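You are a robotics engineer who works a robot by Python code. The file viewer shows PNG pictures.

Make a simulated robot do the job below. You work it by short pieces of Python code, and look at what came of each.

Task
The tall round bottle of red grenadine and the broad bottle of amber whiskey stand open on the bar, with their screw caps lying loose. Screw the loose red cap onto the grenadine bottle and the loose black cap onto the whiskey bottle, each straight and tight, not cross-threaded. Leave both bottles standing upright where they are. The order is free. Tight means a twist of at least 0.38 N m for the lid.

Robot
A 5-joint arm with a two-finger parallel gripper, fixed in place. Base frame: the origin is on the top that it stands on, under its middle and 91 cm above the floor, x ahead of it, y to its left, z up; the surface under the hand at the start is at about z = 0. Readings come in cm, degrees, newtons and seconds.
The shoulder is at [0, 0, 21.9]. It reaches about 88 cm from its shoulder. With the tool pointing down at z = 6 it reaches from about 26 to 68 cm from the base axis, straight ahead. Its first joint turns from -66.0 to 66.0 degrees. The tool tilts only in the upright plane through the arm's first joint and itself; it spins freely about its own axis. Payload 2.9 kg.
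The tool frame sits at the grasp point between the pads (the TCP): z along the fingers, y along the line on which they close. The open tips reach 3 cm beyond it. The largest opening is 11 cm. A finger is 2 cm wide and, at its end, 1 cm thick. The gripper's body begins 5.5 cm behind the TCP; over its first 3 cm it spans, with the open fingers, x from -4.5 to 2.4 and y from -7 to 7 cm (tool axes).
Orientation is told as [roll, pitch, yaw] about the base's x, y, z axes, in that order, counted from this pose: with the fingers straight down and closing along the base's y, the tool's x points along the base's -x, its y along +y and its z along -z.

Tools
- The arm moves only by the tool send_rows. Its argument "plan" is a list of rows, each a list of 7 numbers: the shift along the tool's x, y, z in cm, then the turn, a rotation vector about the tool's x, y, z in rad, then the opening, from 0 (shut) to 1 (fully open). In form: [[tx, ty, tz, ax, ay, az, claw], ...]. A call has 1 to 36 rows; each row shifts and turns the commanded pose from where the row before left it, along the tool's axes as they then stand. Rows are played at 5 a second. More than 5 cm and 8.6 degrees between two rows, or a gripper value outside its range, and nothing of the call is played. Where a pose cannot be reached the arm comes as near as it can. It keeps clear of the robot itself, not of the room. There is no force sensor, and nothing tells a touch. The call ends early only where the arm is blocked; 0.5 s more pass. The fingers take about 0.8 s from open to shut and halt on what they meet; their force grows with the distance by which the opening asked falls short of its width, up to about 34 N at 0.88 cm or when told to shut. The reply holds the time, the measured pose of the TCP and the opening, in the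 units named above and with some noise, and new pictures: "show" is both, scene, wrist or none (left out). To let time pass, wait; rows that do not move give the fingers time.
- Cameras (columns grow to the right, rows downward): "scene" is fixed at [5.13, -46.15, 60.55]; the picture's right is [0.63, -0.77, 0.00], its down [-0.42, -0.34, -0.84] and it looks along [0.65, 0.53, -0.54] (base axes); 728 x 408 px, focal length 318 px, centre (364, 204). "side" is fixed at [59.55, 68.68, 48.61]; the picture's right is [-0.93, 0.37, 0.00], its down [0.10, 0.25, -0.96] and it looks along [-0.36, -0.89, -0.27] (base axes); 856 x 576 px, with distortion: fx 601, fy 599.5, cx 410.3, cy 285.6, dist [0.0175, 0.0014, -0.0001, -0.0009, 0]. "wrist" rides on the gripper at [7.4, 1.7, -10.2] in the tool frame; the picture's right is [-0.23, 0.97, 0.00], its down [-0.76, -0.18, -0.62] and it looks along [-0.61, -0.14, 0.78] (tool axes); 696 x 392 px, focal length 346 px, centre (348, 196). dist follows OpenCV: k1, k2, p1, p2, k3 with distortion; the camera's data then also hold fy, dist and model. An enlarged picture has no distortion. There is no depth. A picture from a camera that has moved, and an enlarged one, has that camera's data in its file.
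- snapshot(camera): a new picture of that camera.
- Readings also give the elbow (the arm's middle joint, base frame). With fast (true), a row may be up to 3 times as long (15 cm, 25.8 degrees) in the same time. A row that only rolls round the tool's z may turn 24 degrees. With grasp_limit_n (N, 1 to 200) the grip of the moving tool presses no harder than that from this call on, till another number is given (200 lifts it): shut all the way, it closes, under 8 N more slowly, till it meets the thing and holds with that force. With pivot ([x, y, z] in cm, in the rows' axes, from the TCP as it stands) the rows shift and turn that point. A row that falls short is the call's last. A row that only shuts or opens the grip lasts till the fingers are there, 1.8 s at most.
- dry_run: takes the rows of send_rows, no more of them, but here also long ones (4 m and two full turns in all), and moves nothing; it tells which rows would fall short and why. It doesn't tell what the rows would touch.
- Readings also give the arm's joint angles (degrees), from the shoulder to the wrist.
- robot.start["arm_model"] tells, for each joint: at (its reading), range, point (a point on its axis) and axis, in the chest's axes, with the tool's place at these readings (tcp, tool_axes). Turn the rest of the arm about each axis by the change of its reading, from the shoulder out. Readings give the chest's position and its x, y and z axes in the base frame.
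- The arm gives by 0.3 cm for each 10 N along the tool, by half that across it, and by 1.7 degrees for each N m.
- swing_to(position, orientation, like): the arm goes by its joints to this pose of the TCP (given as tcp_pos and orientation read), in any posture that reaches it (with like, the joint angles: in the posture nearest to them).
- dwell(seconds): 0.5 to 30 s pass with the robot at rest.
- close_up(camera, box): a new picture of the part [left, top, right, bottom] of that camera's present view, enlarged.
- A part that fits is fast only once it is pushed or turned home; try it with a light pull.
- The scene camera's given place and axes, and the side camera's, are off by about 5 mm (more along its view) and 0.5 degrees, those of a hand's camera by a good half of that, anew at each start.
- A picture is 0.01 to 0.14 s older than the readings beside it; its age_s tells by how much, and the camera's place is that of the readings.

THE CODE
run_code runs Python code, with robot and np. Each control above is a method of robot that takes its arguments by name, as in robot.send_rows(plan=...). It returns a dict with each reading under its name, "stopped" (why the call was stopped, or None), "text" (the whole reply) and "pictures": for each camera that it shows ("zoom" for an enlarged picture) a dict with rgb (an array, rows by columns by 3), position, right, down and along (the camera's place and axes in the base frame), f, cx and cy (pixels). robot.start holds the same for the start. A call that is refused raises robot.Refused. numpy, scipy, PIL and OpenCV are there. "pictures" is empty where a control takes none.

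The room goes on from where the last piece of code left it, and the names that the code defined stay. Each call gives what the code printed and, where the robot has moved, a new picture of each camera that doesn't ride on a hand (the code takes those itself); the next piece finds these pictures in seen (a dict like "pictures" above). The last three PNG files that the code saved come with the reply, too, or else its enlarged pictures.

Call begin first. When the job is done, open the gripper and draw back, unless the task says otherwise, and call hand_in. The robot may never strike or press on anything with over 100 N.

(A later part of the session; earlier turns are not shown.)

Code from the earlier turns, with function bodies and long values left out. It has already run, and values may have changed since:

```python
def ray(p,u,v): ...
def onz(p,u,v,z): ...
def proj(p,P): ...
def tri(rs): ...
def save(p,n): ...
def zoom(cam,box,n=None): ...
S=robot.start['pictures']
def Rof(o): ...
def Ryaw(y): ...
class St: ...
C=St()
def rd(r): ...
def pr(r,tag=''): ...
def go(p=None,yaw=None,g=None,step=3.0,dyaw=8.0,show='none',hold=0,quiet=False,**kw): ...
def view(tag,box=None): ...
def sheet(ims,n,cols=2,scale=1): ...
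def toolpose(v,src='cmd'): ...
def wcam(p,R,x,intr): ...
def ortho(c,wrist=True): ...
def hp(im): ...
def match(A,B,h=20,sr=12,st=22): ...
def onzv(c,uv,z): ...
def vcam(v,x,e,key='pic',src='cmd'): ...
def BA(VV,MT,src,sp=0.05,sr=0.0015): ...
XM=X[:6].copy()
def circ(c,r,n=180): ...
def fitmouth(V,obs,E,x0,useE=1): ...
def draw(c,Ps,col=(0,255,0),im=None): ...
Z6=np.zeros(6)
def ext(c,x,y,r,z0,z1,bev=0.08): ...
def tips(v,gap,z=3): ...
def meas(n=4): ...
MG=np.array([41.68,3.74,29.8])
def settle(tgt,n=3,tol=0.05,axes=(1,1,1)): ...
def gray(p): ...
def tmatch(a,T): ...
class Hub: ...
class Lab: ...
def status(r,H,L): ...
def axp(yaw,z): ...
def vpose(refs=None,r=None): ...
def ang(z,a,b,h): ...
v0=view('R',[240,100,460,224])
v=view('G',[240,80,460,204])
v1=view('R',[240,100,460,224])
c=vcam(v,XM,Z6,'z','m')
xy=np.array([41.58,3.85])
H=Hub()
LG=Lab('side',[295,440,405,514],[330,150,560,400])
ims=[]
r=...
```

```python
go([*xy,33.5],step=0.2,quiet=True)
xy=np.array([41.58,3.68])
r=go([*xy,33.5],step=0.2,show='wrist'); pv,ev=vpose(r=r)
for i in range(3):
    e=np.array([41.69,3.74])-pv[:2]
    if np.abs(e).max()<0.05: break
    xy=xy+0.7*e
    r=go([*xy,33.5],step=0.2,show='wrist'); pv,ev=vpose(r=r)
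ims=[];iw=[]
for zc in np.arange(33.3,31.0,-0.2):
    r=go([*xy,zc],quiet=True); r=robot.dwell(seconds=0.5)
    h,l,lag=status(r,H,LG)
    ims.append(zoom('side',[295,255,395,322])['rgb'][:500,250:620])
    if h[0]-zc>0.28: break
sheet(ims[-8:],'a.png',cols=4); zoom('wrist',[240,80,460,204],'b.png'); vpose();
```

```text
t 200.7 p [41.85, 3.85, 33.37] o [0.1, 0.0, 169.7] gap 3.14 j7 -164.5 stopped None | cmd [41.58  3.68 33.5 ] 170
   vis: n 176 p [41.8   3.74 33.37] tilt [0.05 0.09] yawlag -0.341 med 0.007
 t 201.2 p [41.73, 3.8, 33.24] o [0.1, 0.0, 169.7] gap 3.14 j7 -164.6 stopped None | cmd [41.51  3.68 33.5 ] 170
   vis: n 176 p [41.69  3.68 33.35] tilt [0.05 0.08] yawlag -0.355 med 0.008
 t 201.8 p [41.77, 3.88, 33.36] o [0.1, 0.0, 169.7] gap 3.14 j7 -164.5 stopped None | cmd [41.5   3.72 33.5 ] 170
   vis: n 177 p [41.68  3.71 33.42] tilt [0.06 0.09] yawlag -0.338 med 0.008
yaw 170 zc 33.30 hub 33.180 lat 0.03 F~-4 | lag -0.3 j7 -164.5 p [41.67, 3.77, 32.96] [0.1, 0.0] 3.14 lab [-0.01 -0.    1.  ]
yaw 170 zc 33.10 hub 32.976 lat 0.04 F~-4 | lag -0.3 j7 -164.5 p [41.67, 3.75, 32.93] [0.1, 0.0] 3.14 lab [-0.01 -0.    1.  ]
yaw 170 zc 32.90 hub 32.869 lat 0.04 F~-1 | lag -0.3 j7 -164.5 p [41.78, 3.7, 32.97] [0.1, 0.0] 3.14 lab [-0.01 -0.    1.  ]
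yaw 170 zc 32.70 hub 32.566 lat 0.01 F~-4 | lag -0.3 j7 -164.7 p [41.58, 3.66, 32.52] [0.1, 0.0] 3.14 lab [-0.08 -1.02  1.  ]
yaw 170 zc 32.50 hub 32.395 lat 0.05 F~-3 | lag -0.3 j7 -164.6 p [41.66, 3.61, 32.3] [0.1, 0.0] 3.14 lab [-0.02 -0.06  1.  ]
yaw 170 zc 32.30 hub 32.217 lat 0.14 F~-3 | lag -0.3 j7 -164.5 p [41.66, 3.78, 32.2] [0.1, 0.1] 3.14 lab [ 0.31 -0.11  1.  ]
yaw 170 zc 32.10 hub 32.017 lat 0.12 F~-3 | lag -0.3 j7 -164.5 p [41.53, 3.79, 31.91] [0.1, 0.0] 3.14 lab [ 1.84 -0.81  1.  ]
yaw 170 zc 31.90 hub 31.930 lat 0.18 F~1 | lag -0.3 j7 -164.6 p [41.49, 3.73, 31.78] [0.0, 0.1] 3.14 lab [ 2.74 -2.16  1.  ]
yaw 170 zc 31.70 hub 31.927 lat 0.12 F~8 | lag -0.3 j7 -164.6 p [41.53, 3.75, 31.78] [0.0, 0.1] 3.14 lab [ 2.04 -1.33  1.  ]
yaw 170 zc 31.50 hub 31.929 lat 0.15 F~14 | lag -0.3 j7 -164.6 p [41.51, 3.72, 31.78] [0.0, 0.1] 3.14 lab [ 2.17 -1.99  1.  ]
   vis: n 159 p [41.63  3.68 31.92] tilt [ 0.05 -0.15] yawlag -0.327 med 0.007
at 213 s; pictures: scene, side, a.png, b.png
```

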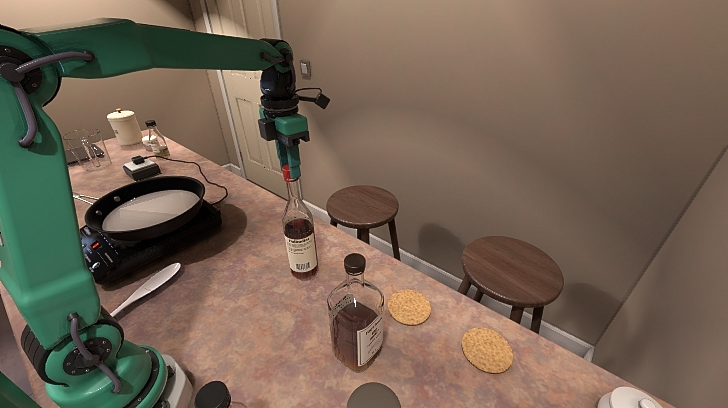

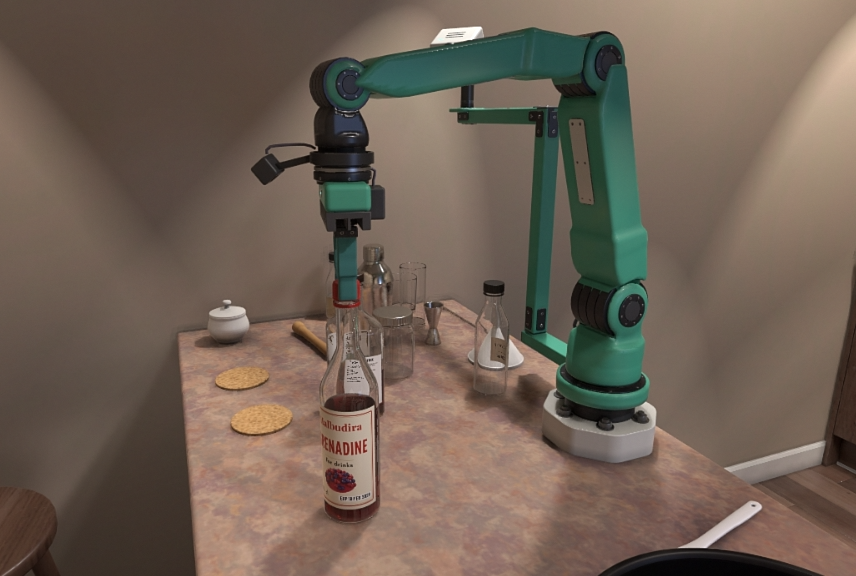

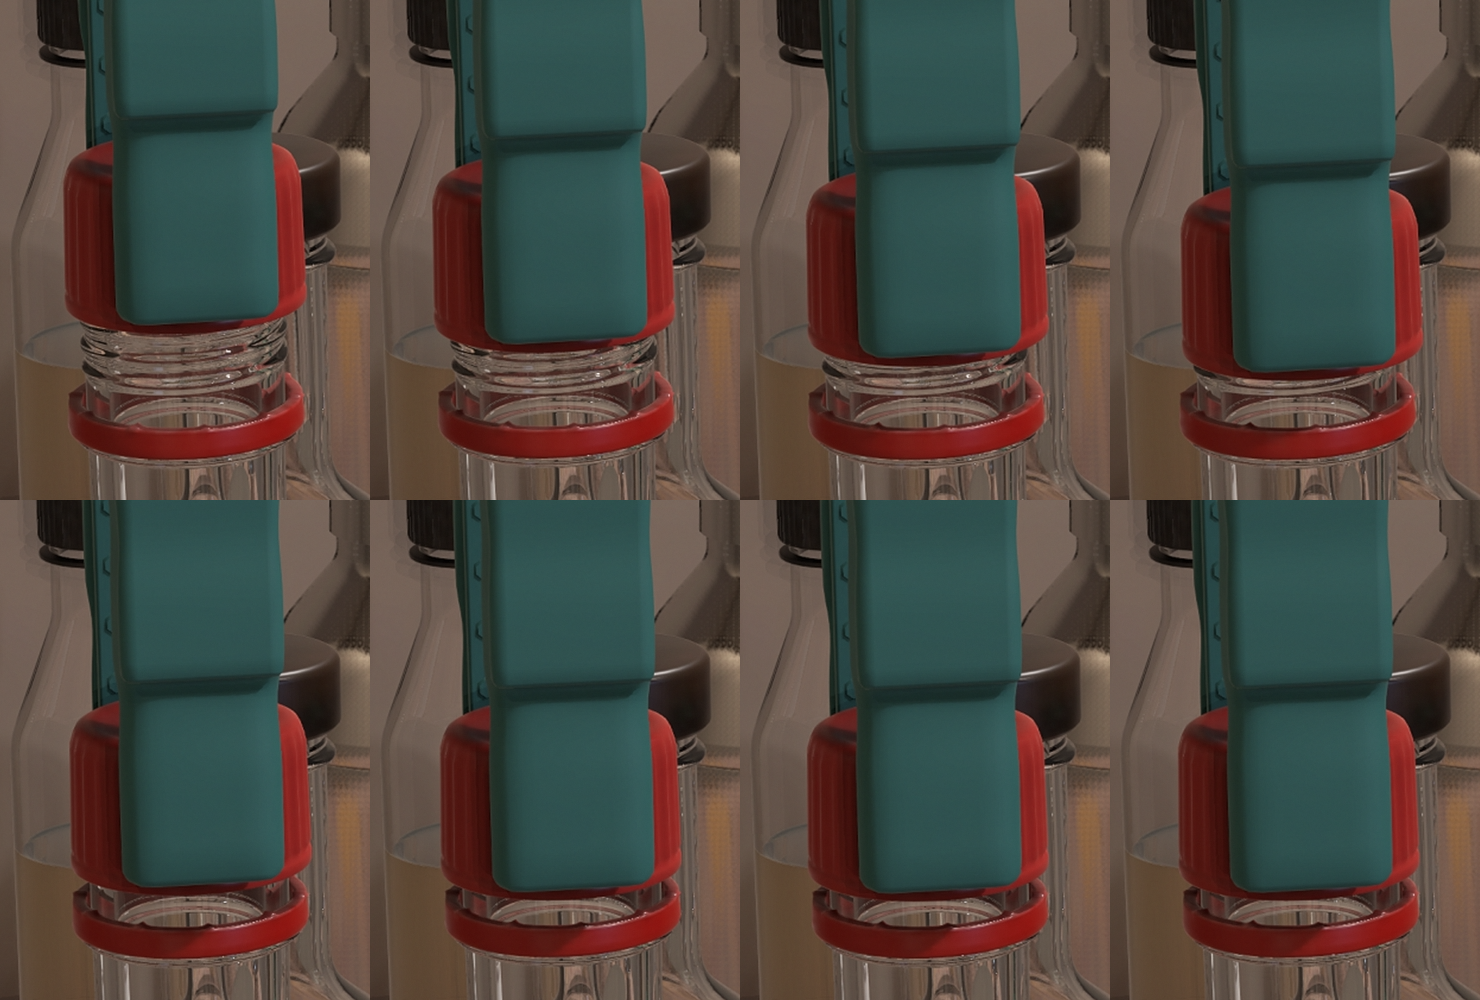

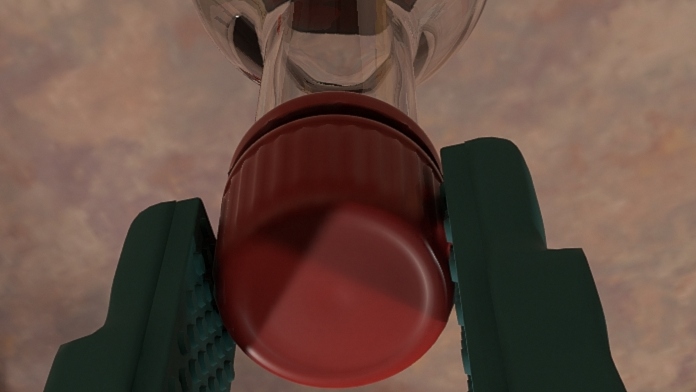

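```python
ecc=np.array([-0.04,0,0]); P0=np.array([41.57,3.75,0])+Ryaw(C.yaw)@ecc
zc=31.55
go(axp(C.yaw,zc),quiet=True)
l0=LG.d(); ims=[]
for k,dy in enumerate([15,15,30,30,30,30,30,20,15,15,10,10]):
    y=C.yaw-dy
    r=go(axp(y,zc),yaw=y,dyaw=6,quiet=True); r=robot.dwell(seconds=0.5)
    h,l,lag=status(r,H,LG)
    if k%2==0: ims.append(zoom('side',[295,255,395,322])['rgb'][100:550,250:620])
    zc=h[0]-(0.42 if k<5 else 0.7)
    if abs(l[0]-l0[0])>8: break
    l0=l
sheet(ims,'a.png',cols=3)
```

```text
yaw 155 zc 31.55 hub 31.908 lat 0.11 F~12 | lag -0.1 j7 -149.8 p [41.62, 3.71, 31.75] [-0.1, 0.2] 3.14 lab [ 1.46 -0.87  1.  ]
yaw 140 zc 31.49 hub 31.896 lat 0.05 F~14 | lag 0.0 j7 -135.0 p [41.64, 3.66, 31.73] [-0.1, 0.1] 3.14 lab [ 0.64 -1.41  1.  ]
yaw 110 zc 31.48 hub 31.863 lat 0.06 F~13 | lag 0.1 j7 -104.9 p [41.63, 3.71, 31.7] [-0.1, 0.0] 3.14 lab [ 0.81 -0.4   1.  ]
yaw 80 zc 31.44 hub 31.829 lat 0.07 F~13 | lag 0.0 j7 -75.0 p [41.57, 3.72, 31.7] [-0.1, 0.0] 3.14 lab [ 0.62 -0.67  1.  ]
yaw 50 zc 31.41 hub 31.796 lat 0.06 F~13 | lag 0.1 j7 -45.0 p [41.57, 3.73, 31.67] [0.0, 0.0] 3.14 lab [ 0.2  -0.59  1.  ]
yaw 20 zc 31.38 hub 31.773 lat -0.05 F~13 | lag 0.2 j7 -15.0 p [41.66, 3.76, 31.7] [0.0, 0.2] 3.14 lab [-1.62 -0.73  1.  ]
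yaw -10 zc 31.07 hub 31.736 lat 0.02 F~22 | lag 0.0 j7 15.2 p [41.62, 3.79, 31.67] [0.1, 0.0] 3.14 lab [-1.33 -0.52  1.  ]
yaw -30 zc 31.04 hub 31.707 lat 0.11 F~22 | lag -0.1 j7 35.4 p [41.65, 3.79, 31.65] [0.0, 0.0] 3.14 lab [-0.52 -0.37  1.  ]
yaw -45 zc 31.01 hub 31.691 lat -0.01 F~23 | lag 0.0 j7 50.1 p [41.75, 3.77, 31.65] [0.0, 0.0] 3.14 lab [-2.21 -1.39  1.  ]
yaw -60 zc 30.99 hub 31.676 lat -0.05 F~23 | lag -0.1 j7 65.3 p [41.69, 3.83, 31.53] [-0.2, 0.1] 3.14 lab [-2.04 -0.26  1.  ]
yaw -70 zc 30.98 hub 31.660 lat -0.09 F~23 | lag 0.0 j7 75.2 p [41.8, 3.72, 31.52] [-0.2, 0.2] 3.14 lab [-3.27 -1.04  1.  ]
yaw -80 zc 30.96 hub 31.649 lat -0.09 F~23 | lag 0.0 j7 85.1 p [41.85, 3.75, 31.51] [0.0, 0.0] 3.14 lab [-28.11   0.76   0.98]
at 235 s; pictures: scene, side, a.png
```

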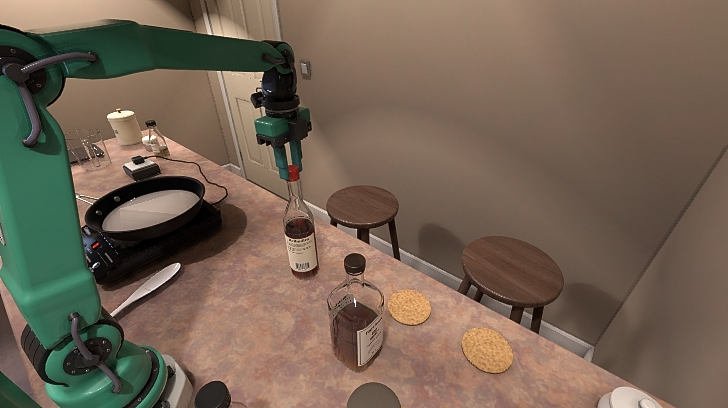

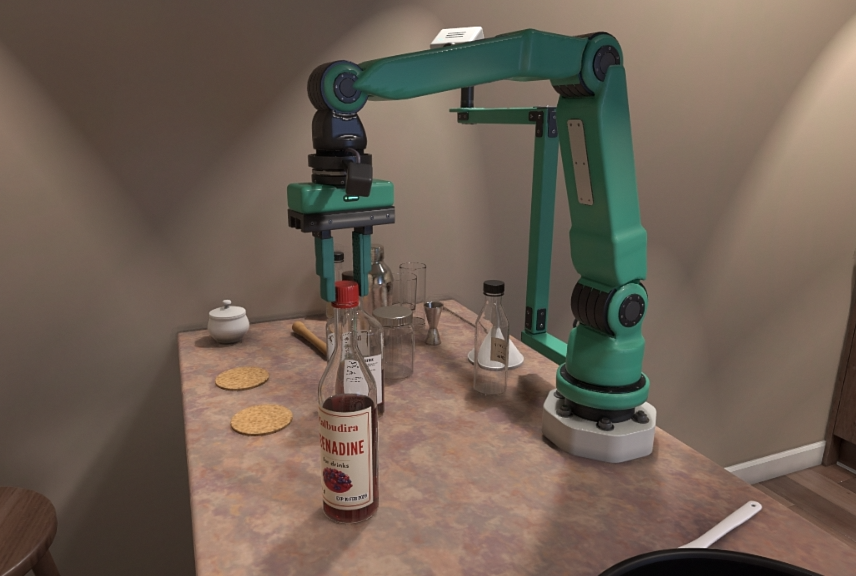

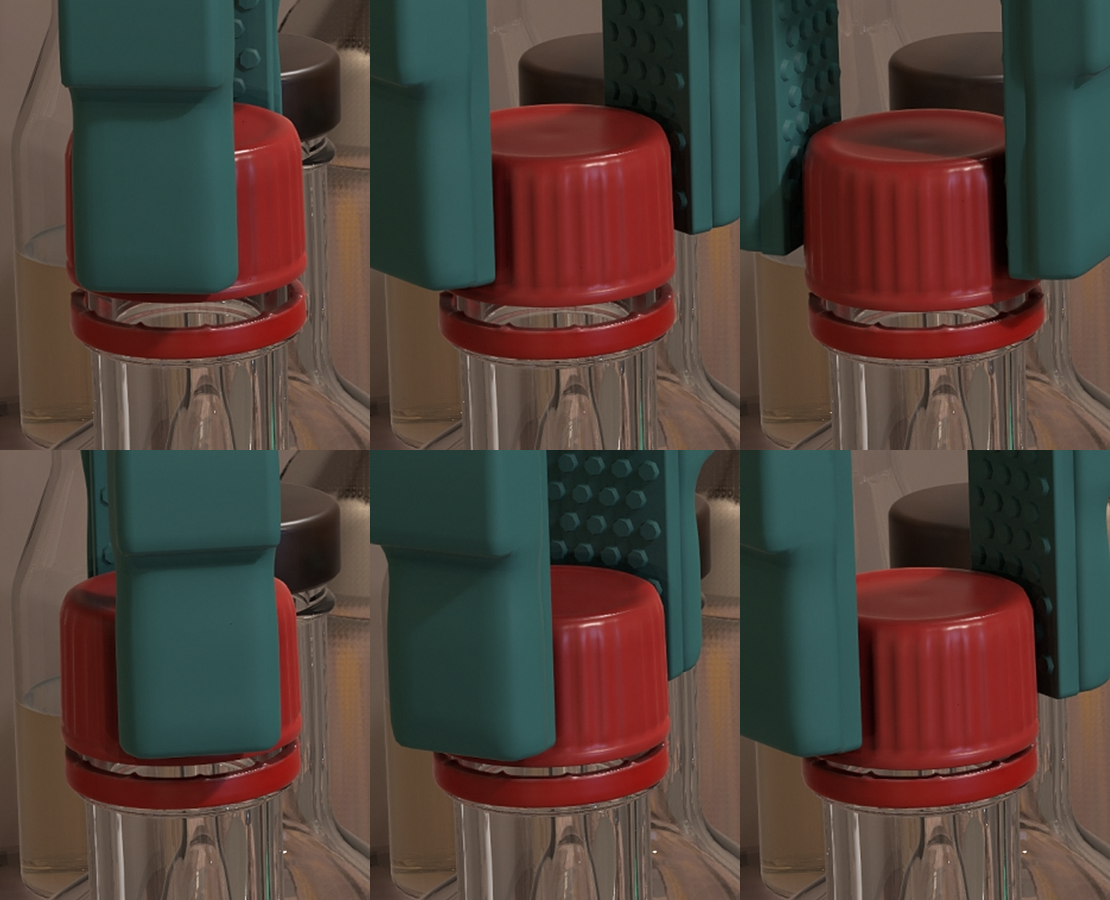

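```python
LG0=LG
LG=Lab('side',[295,440,405,514],[380,380,580,490]); lp=0
xy=C.p[:2]+[-0.07,0]
vpose(); ims=[]
for zc,dy in [(30.6,0),(30.25,0),(30.25,3),(30.25,3),(30.25,3),(30.25,3),(30.25,3)]:
    r=go([*xy,zc],yaw=C.yaw-dy,step=0.15,dyaw=1.5,quiet=True,show='wrist')
    h,l,lag=status(r,H,LG); p_,e_=vpose(r=r)
    ims.append(zoom('side',[295,255,395,322])['rgb'][100:550,250:620])
    if lp-l[0]>9 or h[0]<31.4 or e_[2]>1.05: break
    lp=l[0]
sheet(ims,'a.png',cols=4)
```

```text
vis: n 252 p [41.74  3.7  31.65] tilt [ 0.07 -0.01] yawlag -0.014 med 0.01
yaw -80 zc 30.60 hub 31.643 lat 0.02 F~35 | lag -0.2 j7 85.3 p [41.83, 3.75, 31.5] [0.3, 0.0] 3.14 lab [-0.01 -0.37  0.99]
   vis: n 252 p [41.74  3.73 31.65] tilt [ 0.08 -0.18] yawlag -0.122 med 0.01
yaw -80 zc 30.25 hub 31.636 lat 0.07 F~46 | lag -0.1 j7 85.2 p [41.82, 3.75, 31.5] [0.5, 0.1] 3.14 lab [0.08 0.03 1.  ]
   vis: n 251 p [41.73  3.74 31.65] tilt [ 0.11 -0.39] yawlag -0.080 med 0.01
yaw -83 zc 30.25 hub 31.635 lat 0.06 F~46 | lag 0.5 j7 87.6 p [41.84, 3.69, 31.5] [0.5, 0.0] 3.14 lab [-6.38 -0.75  0.94]
   vis: n 232 p [41.74  3.67 31.65] tilt [ 0.11 -0.44] yawlag 0.432 med 0.009
yaw -86 zc 30.25 hub 31.627 lat 0.06 F~46 | lag 0.6 j7 90.5 p [41.88, 3.71, 31.64] [0.4, 0.1] 3.14 lab [-10.69  -0.27   0.89]
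   vis: n 223 p [41.76  3.7  31.64] tilt [ 0.08 -0.41] yawlag 0.575 med 0.009
yaw -89 zc 30.25 hub 31.625 lat -0.00 F~46 | lag 0.7 j7 93.2 p [41.9, 3.68, 31.64] [0.4, 0.0] 3.14 lab [-16.64  -1.14   0.77]
   vis: n 213 p [41.79  3.64 31.64] tilt [ 0.12 -0.34] yawlag 0.837 med 0.01
yaw -92 zc 30.25 hub 31.615 lat 0.04 F~46 | lag 0.8 j7 96.3 p [41.85, 3.66, 31.63] [0.4, 0.0] 3.14 lab [-19.05  -1.61   0.69]
   vis: n 214 p [41.75  3.6  31.66] tilt [ 0.17 -0.36] yawlag 0.717 med 0.01
yaw -95 zc 30.25 hub 31.611 lat 0.04 F~45 | lag 0.8 j7 99.2 p [41.84, 3.66, 31.63] [0.3, 0.0] 3.14 lab [-22.91  -2.66   0.61]
   vis: n 202 p [41.77  3.62 31.64] tilt [ 0.13 -0.27] yawlag 0.778 med 0.011
at 241 s; pictures: scene, side, a.png
```

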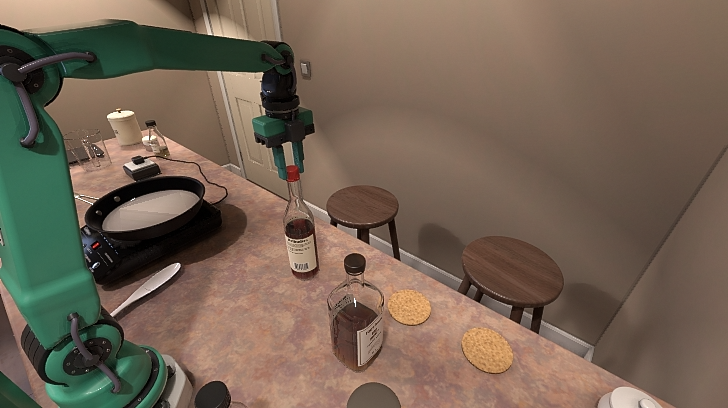

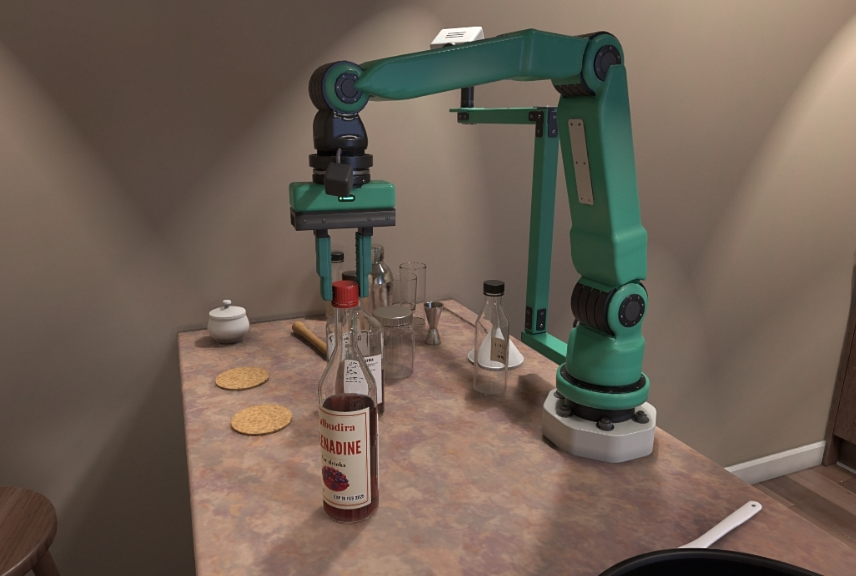

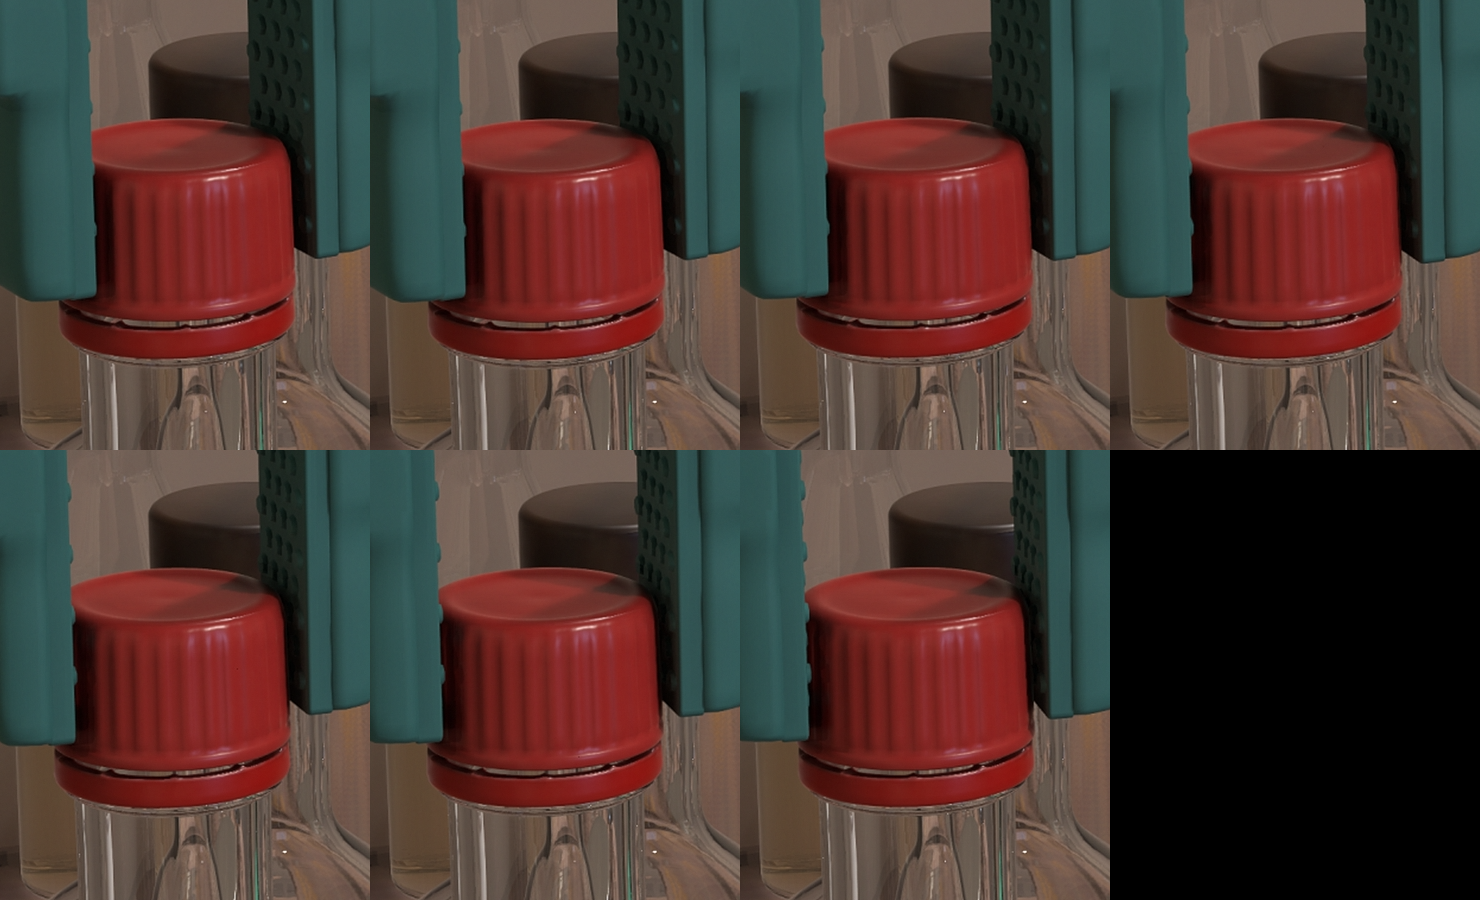

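```python
ims=[]
xy=xy+[0,0.05]
tot=0
for zc,dy in [(30.05,0),(30.05,3),(30.05,3),(30.05,3),(30.05,3),(30.05,3),(30.05,3)]:
    LG=Lab('side',[295,440,405,514],[360,400,520,490])
    r=go([*xy,zc],yaw=C.yaw-dy,step=0.15,dyaw=1.5,quiet=True,show='wrist')
    h,l,lag=status(r,H,LG); p_,e_=vpose(r=r); tot+=l[0]
    ims.append(zoom('side',[295,255,395,322])['rgb'][100:550,250:620])
    if l[0]<-10 or h[0]<31.45 or e_[2]>1.05: break
sheet(ims,'a.png',cols=4); sheet([LG0.z['rgb'],LG.last['rgb']],'b.png')
```

```text
yaw -95 zc 30.05 hub 31.616 lat 0.05 F~52 | lag 0.5 j7 99.6 p [41.84, 3.71, 31.63] [0.3, 0.2] 3.14 lab [-0.76  0.68  0.98]
   vis: n 201 p [41.77  3.68 31.63] tilt [ 0.11 -0.23] yawlag 0.447 med 0.01
yaw -98 zc 30.05 hub 31.613 lat 0.12 F~52 | lag 0.7 j7 102.5 p [41.67, 3.82, 31.42] [0.3, 0.1] 3.14 lab [-5.12  3.21  0.87]
   vis: n 174 p [41.69  3.71 31.63] tilt [ 0.18 -0.28] yawlag 0.676 med 0.011
yaw -101 zc 30.05 hub 31.611 lat 0.20 F~52 | lag 0.7 j7 105.7 p [41.64, 3.84, 31.44] [0.5, 0.1] 3.14 lab [-9.51  4.4   0.85]
   vis: n 185 p [41.73  3.84 31.61] tilt [ 0.11 -0.38] yawlag 0.595 med 0.011
yaw -104 zc 30.05 hub 31.608 lat 0.16 F~52 | lag 0.8 j7 108.6 p [41.68, 3.84, 31.43] [0.5, 0.2] 3.14 lab [-9.86  1.69  0.93]
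   vis: n 181 p [41.74  3.83 31.62] tilt [ 0.14 -0.43] yawlag 0.738 med 0.01
yaw -107 zc 30.05 hub 31.608 lat 0.11 F~52 | lag 1.0 j7 111.3 p [41.8, 3.89, 31.55] [0.4, 0.3] 3.14 lab [-12.23   1.15   0.92]
   vis: n 164 p [41.82  3.81 31.62] tilt [ 0.15 -0.45] yawlag 1.024 med 0.01
at 245 s; pictures: scene, side, a.png, b.png
```

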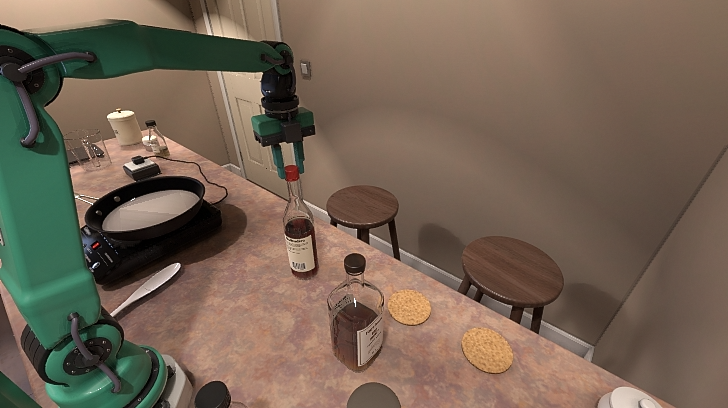

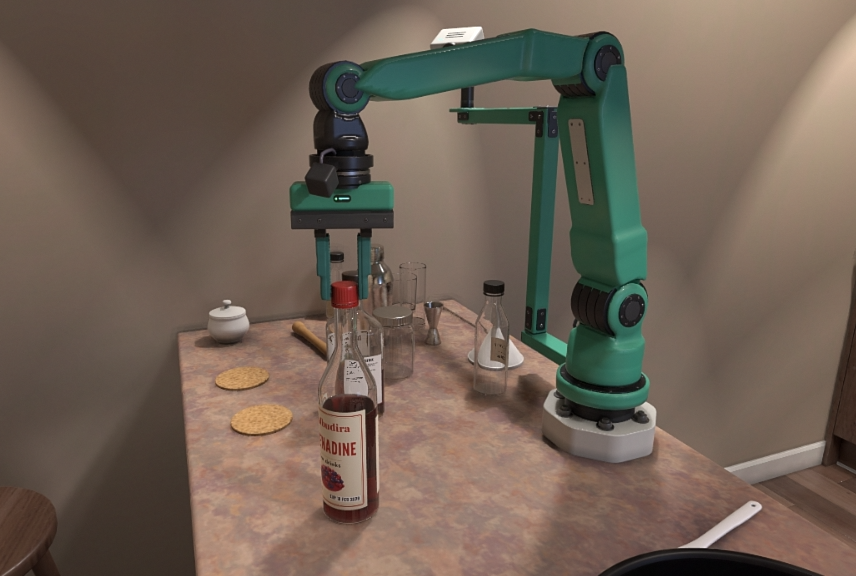

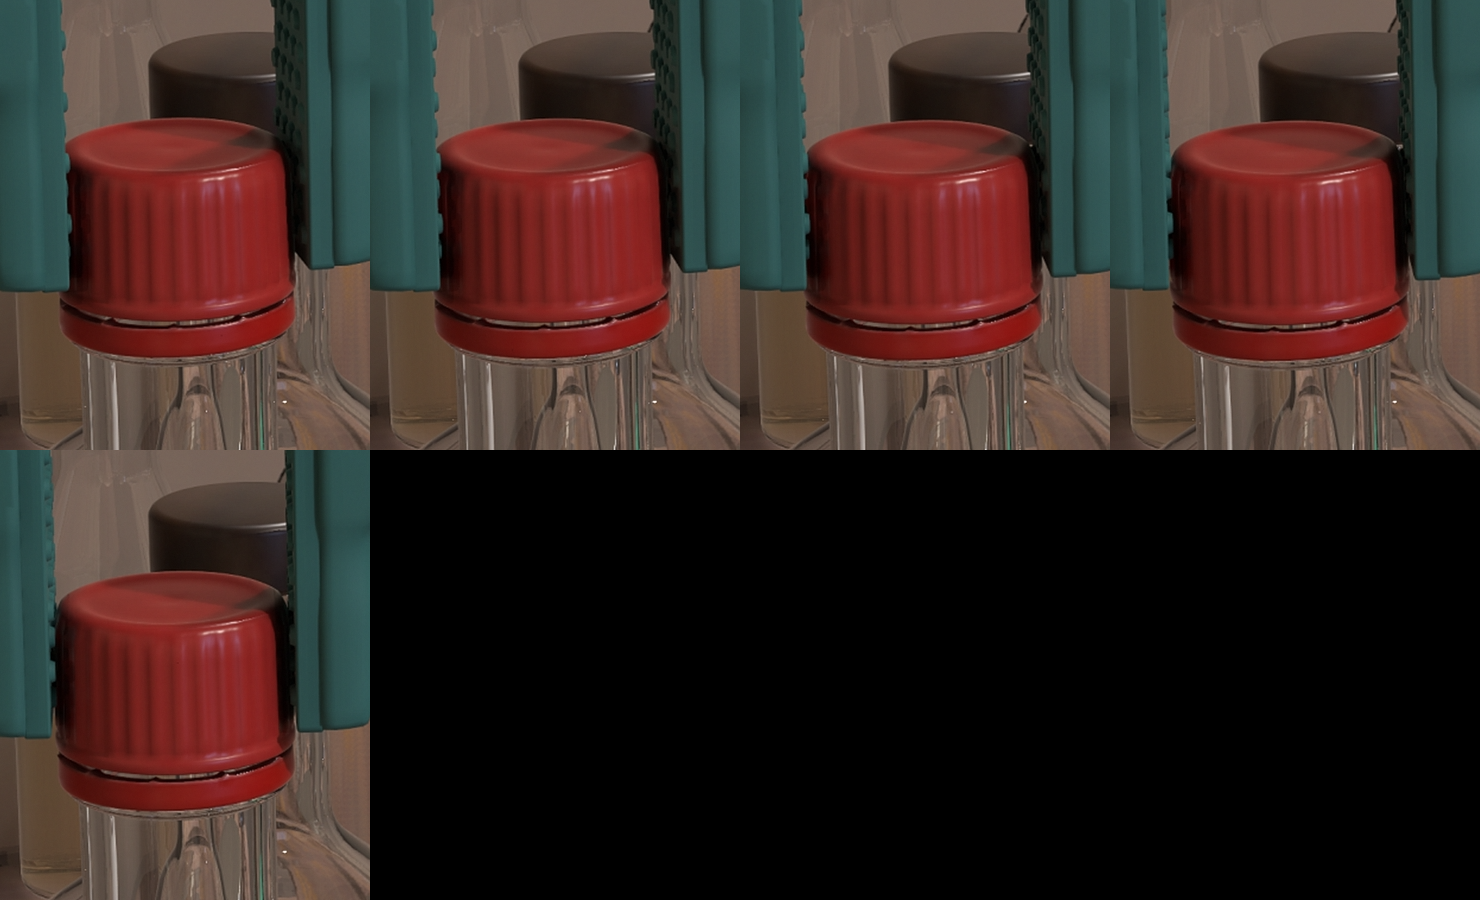

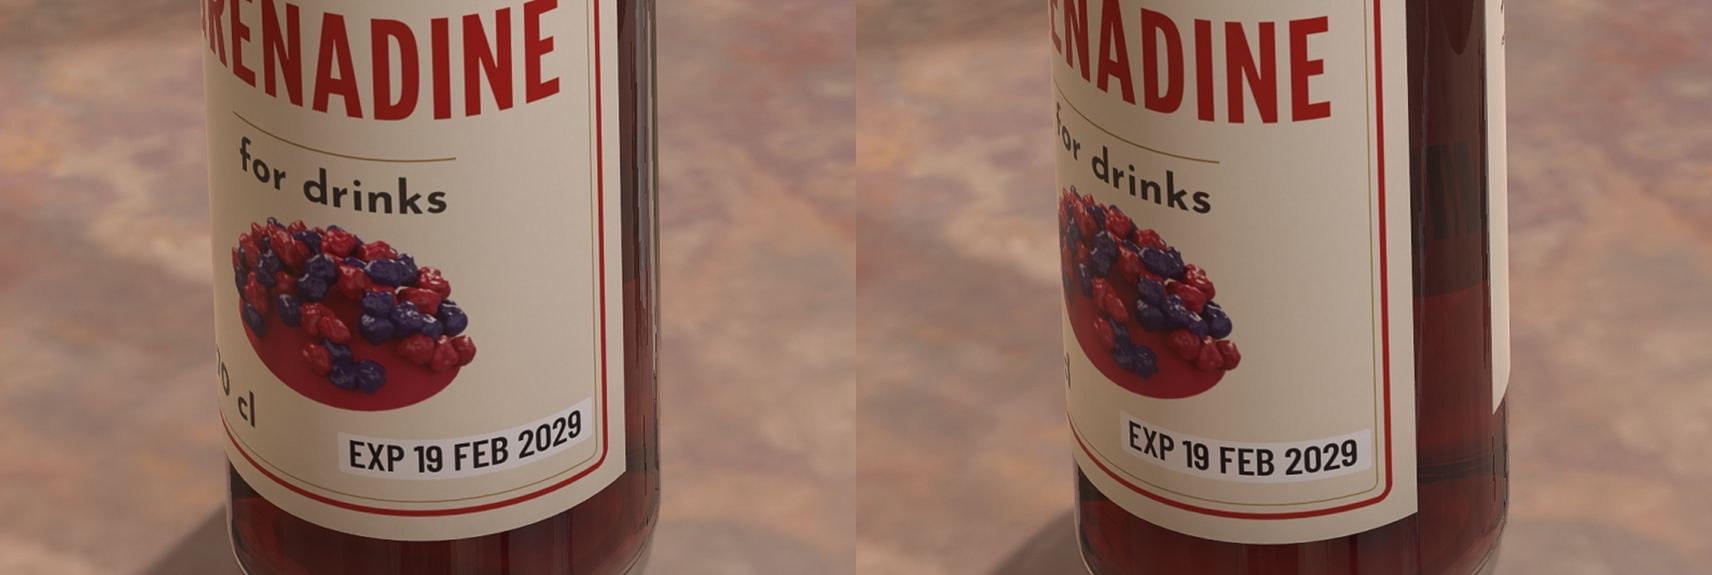

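```python
r=go([*xy,31.65],step=0.2,quiet=True,show='wrist'); status(r,H,LG); vpose(r=r)
r=go([*xy,32.3],step=0.15,quiet=True,show='wrist'); status(r,H,LG); vpose(r=r)
za=zoom('side',[295,255,395,322])
go([xy[0]-0.05,xy[1]-0.05,32.3],yaw=C.yaw+24,dyaw=2.5,step=0.1,quiet=True)
r=go([C.p[0],C.p[1],31.65],step=0.1,show='wrist'); vpose(r=r)
zb=zoom('side',[295,440,405,514])
r=go(g=0.6,hold=4,show='wrist'); vpose(r=r)
go(C.p+[0,0,5],step=1)
zc_=zoom('side',[295,440,405,514]); zd=zoom('side',[295,255,395,322])
sheet([LG0.z['rgb'],zc_['rgb'],za['rgb'],zd['rgb']],'a.png')
zoom('scene',[241,140,341,196],'b.png');
```

```text
yaw -107 zc 31.65 hub 31.596 lat 0.17 F~-2 | lag 0.2 j7 112.1 p [41.78, 3.73, 31.5] [0.4, 0.3] 3.15 lab [-17.69  -0.7    0.83]
   vis: n 178 p [41.72  3.78 31.6 ] tilt [ 0.08 -0.46] yawlag 0.052 med 0.011
yaw -107 zc 32.30 hub 31.723 lat 0.05 F~-19 | lag 0.0 j7 112.2 p [41.65, 3.69, 31.67] [-0.2, -0.1] 3.15 lab [ 10.48 -15.8    0.87]
   vis: n 166 p [41.57  3.7  31.72] tilt [0.03 0.31] yawlag -0.077 med 0.009
 t 252.6 p [41.61, 3.68, 31.48] o [0.0, 0.0, -83.1] gap 3.14 j7 88.1 stopped None | cmd [41.4   3.8  31.65] -83
   vis: n 233 p [41.58  3.67 31.64] tilt [0.07 0.06] yawlag -0.058 med 0.009
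 t 253.9 p [41.61, 3.68, 31.48] o [0.0, 0.0, -83.1] gap 6.65 j7 88.1 stopped None | cmd [41.4   3.8  31.65] -83
   vis: n 257 p [41.62  3.68 31.63] tilt [0.09 0.12] yawlag -0.034 med 0.014
 t 255.4 p [41.74, 3.93, 36.36] o [0.0, 0.0, -83.1] gap 6.65 j7 88.2 stopped None | cmd [41.4   3.8  36.65] -83
at 255 s; pictures: scene, side, a.png, b.png
```

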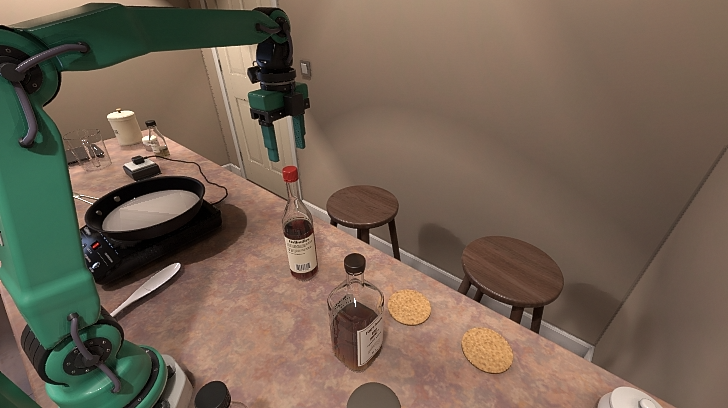

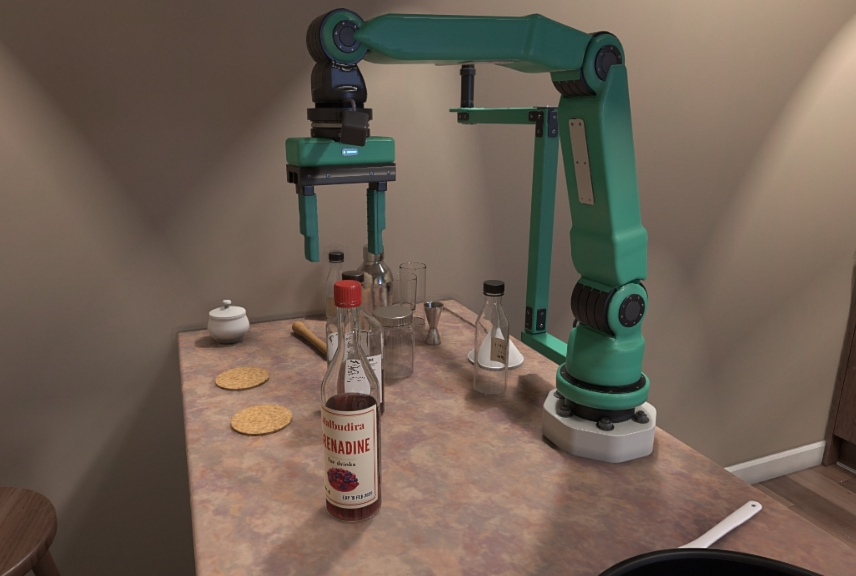

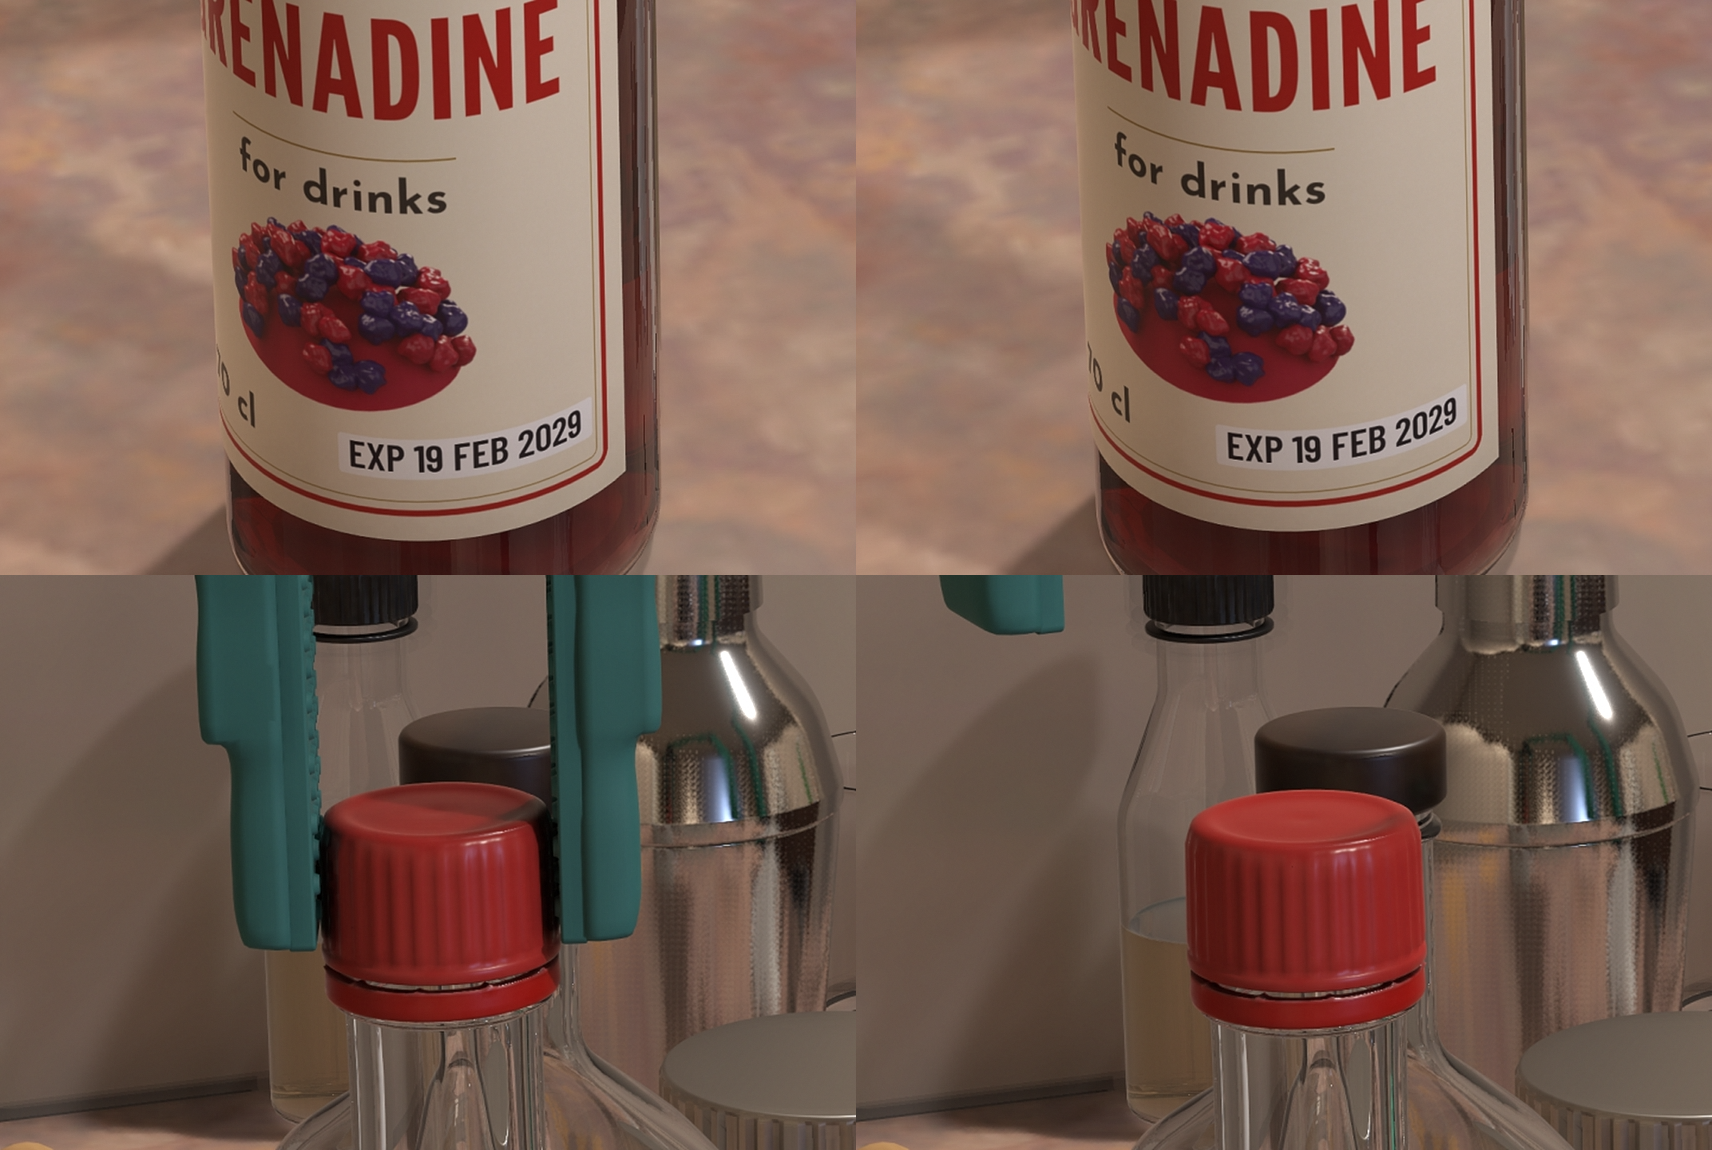

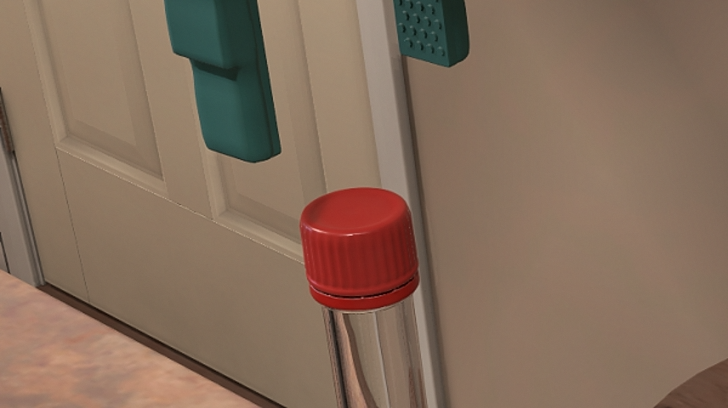

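```python
go([41.5,3.8,46],g=1,quiet=True)
go([38,-9,47],yaw=0)
robot.dwell(seconds=2)
a=robot.snapshot(camera='scene')['pictures']['scene']; b=robot.snapshot(camera='side')['pictures']['side']
sheet([S['scene']['rgb'],a['rgb']],'a.png'); 
zoom('side',[280,255,420,349],'b.png'); zoom('scene',[240,150,420,380],'c.png');
```

```text
t 259.7 p [38.08, -9.13, 46.89] o [0.0, -0.1, 0.0] gap 11.01 j7 -13.6 stopped None | cmd [38. -9. 47.] 0
at 262 s; pictures: scene, side, a.png, b.png, c.png
```

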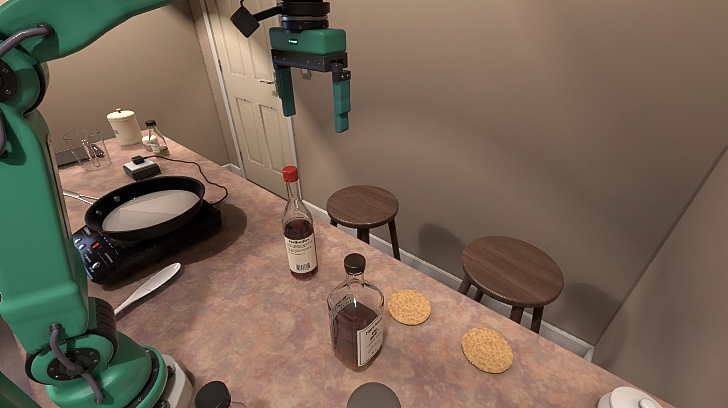

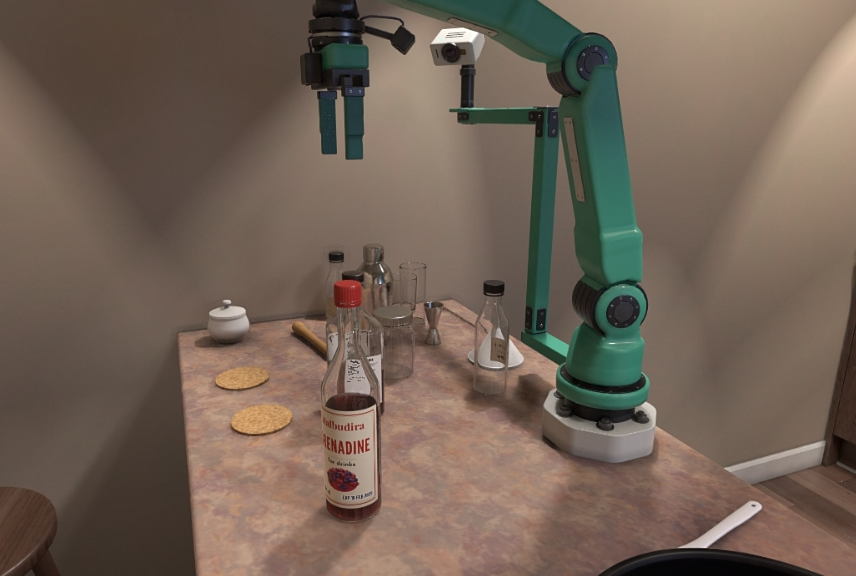

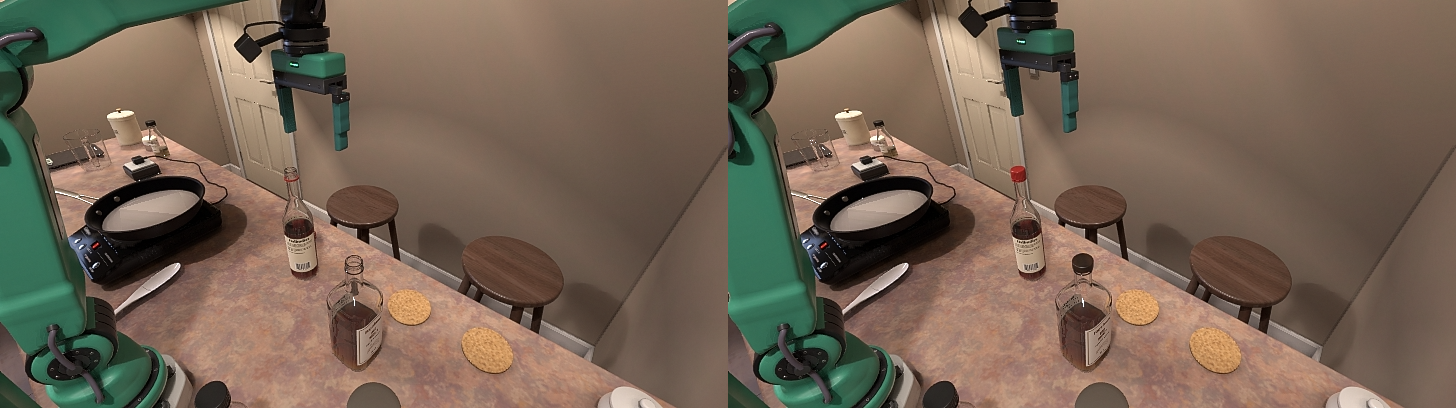

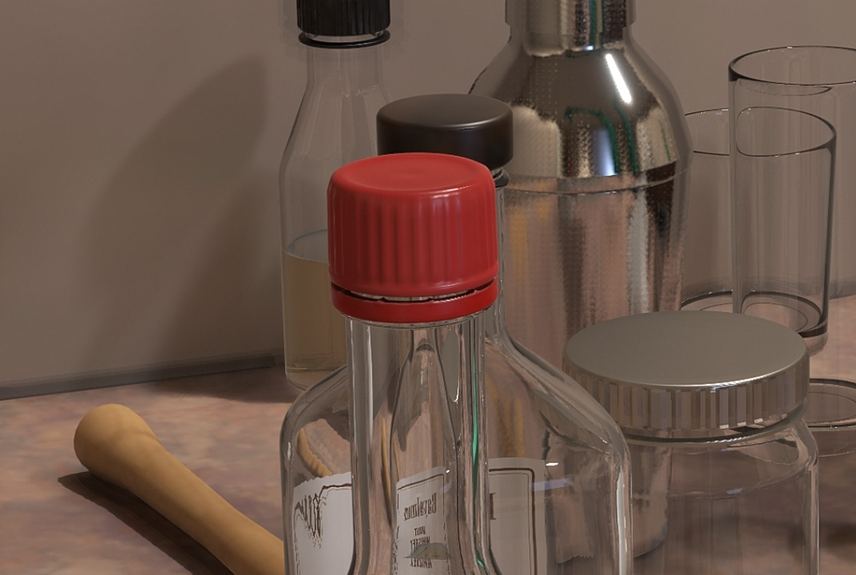

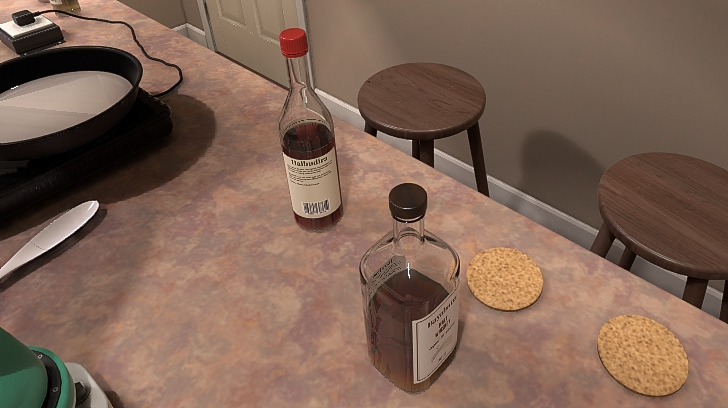

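Request:
hand_in()

```text
Handed in.
```

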